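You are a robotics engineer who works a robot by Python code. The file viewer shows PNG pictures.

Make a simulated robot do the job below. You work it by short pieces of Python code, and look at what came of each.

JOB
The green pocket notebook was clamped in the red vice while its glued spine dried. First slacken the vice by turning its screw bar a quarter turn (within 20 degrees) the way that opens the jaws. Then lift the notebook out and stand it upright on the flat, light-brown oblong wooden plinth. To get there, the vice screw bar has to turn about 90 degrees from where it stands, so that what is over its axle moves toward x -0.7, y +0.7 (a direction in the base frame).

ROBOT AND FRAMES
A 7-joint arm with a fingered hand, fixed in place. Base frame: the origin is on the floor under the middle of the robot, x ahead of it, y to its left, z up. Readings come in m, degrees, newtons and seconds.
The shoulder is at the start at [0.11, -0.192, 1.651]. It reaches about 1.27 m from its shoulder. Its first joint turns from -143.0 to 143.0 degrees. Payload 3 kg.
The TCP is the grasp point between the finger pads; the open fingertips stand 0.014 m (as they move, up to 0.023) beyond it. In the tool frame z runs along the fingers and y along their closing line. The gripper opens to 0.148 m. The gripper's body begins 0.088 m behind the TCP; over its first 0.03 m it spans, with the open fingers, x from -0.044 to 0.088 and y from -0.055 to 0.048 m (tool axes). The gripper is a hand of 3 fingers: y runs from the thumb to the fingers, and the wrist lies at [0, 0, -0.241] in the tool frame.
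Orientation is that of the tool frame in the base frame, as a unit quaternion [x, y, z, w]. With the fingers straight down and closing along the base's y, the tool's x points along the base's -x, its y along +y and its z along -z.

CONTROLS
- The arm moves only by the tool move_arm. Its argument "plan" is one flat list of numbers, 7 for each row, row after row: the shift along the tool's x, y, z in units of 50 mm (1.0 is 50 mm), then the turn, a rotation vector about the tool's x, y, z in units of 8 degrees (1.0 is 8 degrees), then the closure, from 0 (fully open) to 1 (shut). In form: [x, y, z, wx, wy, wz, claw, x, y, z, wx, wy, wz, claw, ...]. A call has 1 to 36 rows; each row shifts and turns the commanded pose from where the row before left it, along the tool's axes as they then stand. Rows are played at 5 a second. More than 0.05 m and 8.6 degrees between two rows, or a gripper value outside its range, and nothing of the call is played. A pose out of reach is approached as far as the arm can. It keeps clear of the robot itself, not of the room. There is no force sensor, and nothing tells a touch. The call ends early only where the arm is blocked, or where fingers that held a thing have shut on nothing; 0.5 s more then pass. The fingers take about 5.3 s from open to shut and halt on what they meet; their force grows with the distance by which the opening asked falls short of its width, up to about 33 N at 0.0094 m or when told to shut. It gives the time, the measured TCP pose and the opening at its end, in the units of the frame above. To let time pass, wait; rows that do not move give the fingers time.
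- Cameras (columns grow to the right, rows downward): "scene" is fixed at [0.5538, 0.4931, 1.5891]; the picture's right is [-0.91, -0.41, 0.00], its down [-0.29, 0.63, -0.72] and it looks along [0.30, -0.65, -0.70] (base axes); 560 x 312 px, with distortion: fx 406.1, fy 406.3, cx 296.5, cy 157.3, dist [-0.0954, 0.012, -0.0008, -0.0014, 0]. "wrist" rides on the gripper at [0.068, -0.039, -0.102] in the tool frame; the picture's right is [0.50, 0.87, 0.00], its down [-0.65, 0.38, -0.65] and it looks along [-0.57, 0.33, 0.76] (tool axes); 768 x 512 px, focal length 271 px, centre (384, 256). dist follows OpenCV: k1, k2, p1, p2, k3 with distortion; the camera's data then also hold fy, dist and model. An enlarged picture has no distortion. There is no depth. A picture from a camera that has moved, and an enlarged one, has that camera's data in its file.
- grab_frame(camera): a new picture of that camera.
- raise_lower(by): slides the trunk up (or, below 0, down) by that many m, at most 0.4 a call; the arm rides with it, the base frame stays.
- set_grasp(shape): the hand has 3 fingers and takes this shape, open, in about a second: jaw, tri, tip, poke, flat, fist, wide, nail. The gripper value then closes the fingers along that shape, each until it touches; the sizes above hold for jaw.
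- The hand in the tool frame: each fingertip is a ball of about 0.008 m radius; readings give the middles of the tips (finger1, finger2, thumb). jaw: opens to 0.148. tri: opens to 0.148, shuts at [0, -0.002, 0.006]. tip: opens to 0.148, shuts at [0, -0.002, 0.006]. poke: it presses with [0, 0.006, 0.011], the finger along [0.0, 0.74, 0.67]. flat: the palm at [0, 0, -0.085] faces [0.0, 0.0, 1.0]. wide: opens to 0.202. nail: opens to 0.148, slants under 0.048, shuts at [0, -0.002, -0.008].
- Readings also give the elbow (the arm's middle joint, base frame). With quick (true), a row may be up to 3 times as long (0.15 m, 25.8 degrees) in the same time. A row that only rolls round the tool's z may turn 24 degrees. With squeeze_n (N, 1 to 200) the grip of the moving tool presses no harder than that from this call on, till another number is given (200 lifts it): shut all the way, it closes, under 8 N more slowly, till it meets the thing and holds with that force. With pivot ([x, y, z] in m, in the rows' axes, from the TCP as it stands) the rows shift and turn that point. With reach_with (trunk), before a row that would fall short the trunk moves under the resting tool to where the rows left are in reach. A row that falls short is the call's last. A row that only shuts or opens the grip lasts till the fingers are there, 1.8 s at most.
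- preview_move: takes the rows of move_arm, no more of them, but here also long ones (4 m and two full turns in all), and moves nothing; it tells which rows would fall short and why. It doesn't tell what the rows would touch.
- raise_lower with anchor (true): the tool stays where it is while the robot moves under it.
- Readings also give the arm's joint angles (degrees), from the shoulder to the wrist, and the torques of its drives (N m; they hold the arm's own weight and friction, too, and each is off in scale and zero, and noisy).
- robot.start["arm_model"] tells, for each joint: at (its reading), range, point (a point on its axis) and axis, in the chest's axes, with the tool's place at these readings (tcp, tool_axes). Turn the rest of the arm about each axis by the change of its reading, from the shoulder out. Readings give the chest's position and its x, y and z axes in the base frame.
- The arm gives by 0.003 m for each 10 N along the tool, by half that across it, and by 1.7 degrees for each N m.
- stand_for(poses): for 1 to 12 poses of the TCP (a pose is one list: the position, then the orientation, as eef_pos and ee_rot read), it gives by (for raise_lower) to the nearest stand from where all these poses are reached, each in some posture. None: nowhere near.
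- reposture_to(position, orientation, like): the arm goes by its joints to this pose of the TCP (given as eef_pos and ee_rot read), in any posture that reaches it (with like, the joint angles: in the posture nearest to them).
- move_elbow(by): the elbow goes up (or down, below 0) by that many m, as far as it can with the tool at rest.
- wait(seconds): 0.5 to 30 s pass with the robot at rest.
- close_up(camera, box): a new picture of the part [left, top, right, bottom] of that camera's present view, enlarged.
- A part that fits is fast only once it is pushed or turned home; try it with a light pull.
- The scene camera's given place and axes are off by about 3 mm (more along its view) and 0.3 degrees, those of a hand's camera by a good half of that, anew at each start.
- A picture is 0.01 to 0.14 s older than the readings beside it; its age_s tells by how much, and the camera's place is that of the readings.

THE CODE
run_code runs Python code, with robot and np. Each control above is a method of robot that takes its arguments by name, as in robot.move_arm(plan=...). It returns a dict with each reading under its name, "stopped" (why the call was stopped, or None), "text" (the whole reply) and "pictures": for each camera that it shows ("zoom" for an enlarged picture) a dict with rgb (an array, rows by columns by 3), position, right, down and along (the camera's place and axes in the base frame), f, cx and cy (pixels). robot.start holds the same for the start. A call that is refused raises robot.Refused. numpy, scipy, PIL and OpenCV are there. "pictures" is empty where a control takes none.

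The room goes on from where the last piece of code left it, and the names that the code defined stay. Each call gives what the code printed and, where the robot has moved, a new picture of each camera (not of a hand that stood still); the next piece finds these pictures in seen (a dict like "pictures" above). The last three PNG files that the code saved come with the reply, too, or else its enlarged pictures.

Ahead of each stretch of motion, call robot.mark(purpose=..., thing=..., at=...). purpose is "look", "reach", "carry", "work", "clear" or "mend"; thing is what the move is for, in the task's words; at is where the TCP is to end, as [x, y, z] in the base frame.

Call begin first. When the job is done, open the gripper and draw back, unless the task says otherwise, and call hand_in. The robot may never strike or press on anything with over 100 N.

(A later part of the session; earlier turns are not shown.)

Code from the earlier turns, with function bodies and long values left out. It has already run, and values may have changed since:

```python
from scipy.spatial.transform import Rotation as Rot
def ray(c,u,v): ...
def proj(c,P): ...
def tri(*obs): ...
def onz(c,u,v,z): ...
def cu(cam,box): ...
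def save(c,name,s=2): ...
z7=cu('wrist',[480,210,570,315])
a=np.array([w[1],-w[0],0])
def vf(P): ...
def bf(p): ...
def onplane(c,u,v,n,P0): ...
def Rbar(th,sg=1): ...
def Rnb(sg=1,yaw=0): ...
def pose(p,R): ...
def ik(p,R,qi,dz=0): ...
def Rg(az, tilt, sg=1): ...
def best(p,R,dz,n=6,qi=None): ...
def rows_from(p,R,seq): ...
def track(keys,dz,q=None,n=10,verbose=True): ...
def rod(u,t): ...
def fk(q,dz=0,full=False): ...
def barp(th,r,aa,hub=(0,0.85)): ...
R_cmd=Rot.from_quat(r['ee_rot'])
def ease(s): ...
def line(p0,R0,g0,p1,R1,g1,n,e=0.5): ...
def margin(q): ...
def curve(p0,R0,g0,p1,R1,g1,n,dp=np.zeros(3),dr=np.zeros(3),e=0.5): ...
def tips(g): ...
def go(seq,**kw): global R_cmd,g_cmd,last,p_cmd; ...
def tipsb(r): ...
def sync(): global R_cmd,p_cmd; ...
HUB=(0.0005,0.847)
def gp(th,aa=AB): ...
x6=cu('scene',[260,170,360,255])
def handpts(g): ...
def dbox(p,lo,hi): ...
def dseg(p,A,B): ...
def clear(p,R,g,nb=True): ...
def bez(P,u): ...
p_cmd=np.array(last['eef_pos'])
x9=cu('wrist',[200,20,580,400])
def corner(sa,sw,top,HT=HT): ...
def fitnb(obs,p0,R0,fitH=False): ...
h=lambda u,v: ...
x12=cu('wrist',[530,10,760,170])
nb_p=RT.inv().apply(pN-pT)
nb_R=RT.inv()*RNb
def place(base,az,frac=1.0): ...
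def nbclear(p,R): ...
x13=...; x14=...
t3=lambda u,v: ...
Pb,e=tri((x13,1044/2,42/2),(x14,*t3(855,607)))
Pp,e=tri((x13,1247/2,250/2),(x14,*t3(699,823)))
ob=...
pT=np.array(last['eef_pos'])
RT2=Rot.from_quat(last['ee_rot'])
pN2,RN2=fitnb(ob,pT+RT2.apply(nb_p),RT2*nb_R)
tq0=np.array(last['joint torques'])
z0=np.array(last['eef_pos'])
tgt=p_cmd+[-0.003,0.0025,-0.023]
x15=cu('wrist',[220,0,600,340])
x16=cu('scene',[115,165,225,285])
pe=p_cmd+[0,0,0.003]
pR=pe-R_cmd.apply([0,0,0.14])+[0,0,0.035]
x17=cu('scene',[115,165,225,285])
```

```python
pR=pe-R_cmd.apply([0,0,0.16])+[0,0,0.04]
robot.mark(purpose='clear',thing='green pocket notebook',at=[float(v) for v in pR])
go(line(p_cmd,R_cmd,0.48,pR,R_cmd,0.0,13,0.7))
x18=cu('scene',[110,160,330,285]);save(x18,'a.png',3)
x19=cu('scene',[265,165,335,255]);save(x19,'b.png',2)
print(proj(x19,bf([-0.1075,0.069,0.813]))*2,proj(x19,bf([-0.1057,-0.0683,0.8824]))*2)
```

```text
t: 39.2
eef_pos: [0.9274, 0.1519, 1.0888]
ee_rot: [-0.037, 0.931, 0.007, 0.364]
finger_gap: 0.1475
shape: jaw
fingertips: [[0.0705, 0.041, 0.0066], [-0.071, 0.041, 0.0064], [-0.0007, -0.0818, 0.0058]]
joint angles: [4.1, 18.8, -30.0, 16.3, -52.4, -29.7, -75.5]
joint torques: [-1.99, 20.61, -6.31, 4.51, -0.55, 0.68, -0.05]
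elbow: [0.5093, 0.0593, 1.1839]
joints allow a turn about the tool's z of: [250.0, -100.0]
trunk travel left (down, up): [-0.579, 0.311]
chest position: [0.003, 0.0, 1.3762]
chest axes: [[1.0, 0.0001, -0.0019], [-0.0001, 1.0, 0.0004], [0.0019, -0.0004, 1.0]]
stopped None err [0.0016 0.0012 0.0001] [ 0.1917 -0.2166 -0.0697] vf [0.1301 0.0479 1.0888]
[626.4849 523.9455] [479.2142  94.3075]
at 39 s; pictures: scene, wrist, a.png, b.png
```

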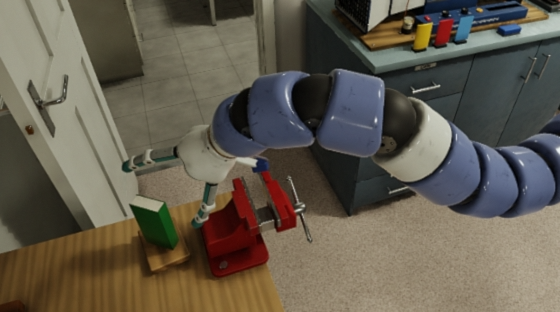

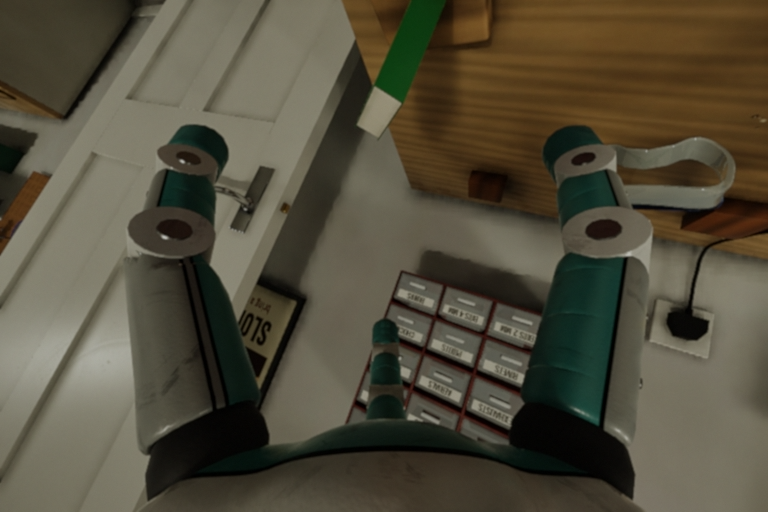

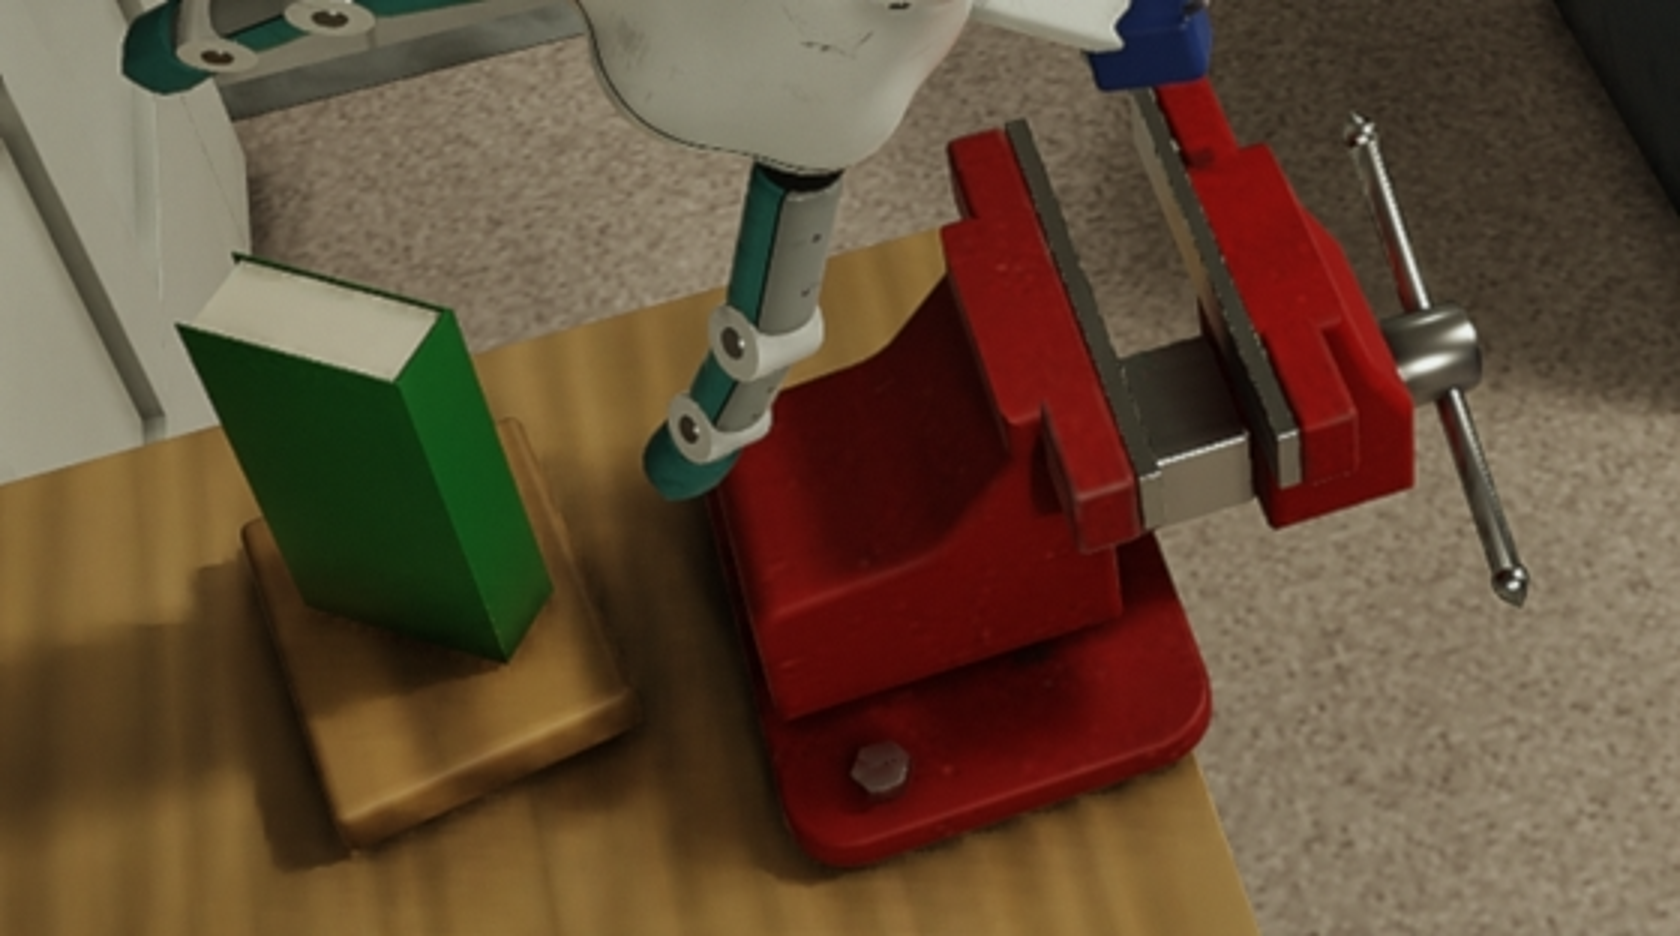

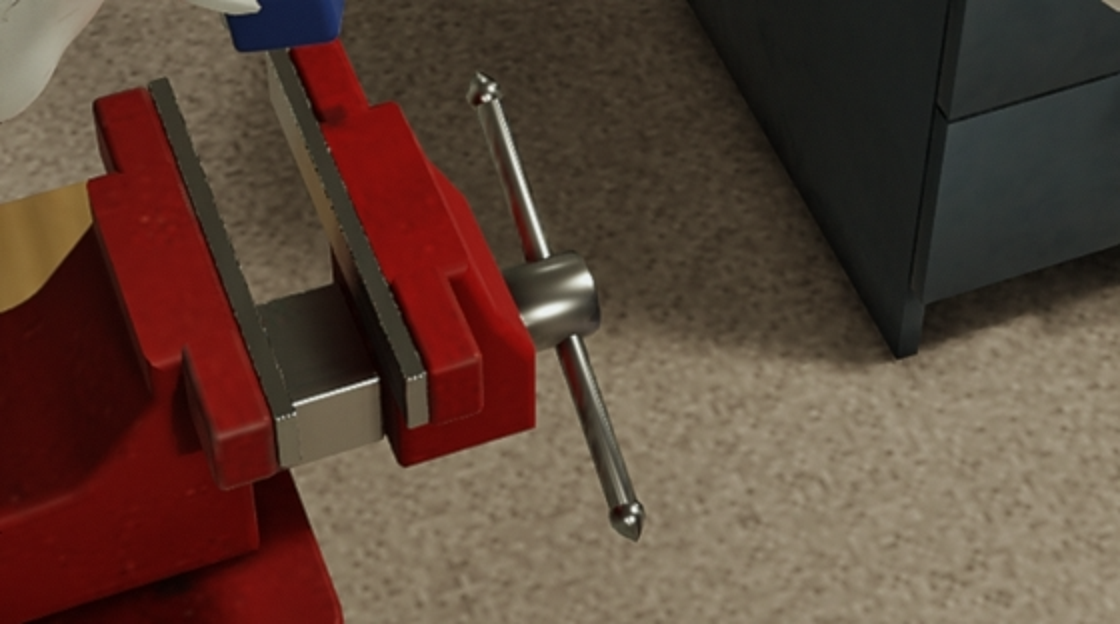

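```python
for th in (100,110,117,125,135):
    far=barp(th+180,0.075,-0.1053,HUB)
    print(th,'wrist',proj(x9,far)*2,'scene',proj(x19,far-0.002*a)*2)
print('seen wrist (435,130), scene (483,91); at the end of the turn the ball projected to',proj(x19,onplane(x6,405/2,30,a,bf([-0.107,0,0])))*2)
```

```text
100 wrist [457.1757  79.1331] scene [479.5932 126.5831]
110 wrist [436.7549 107.9243] scene [482.3366 108.9128]
117 wrist [422.2618 124.0809] scene [485.5567  99.7394]
125 wrist [405.4924 138.0932] scene [490.5242  92.7674]
135 wrist [384.2453 148.021 ] scene [498.5868  89.6748]
seen wrist (435,130), scene (483,91); at the end of the turn the ball projected to [482.7537  91.2466]
at 39 s; pictures: none, as the robot has not moved
```

Request:
hand_in()

```text
Handed in.
```

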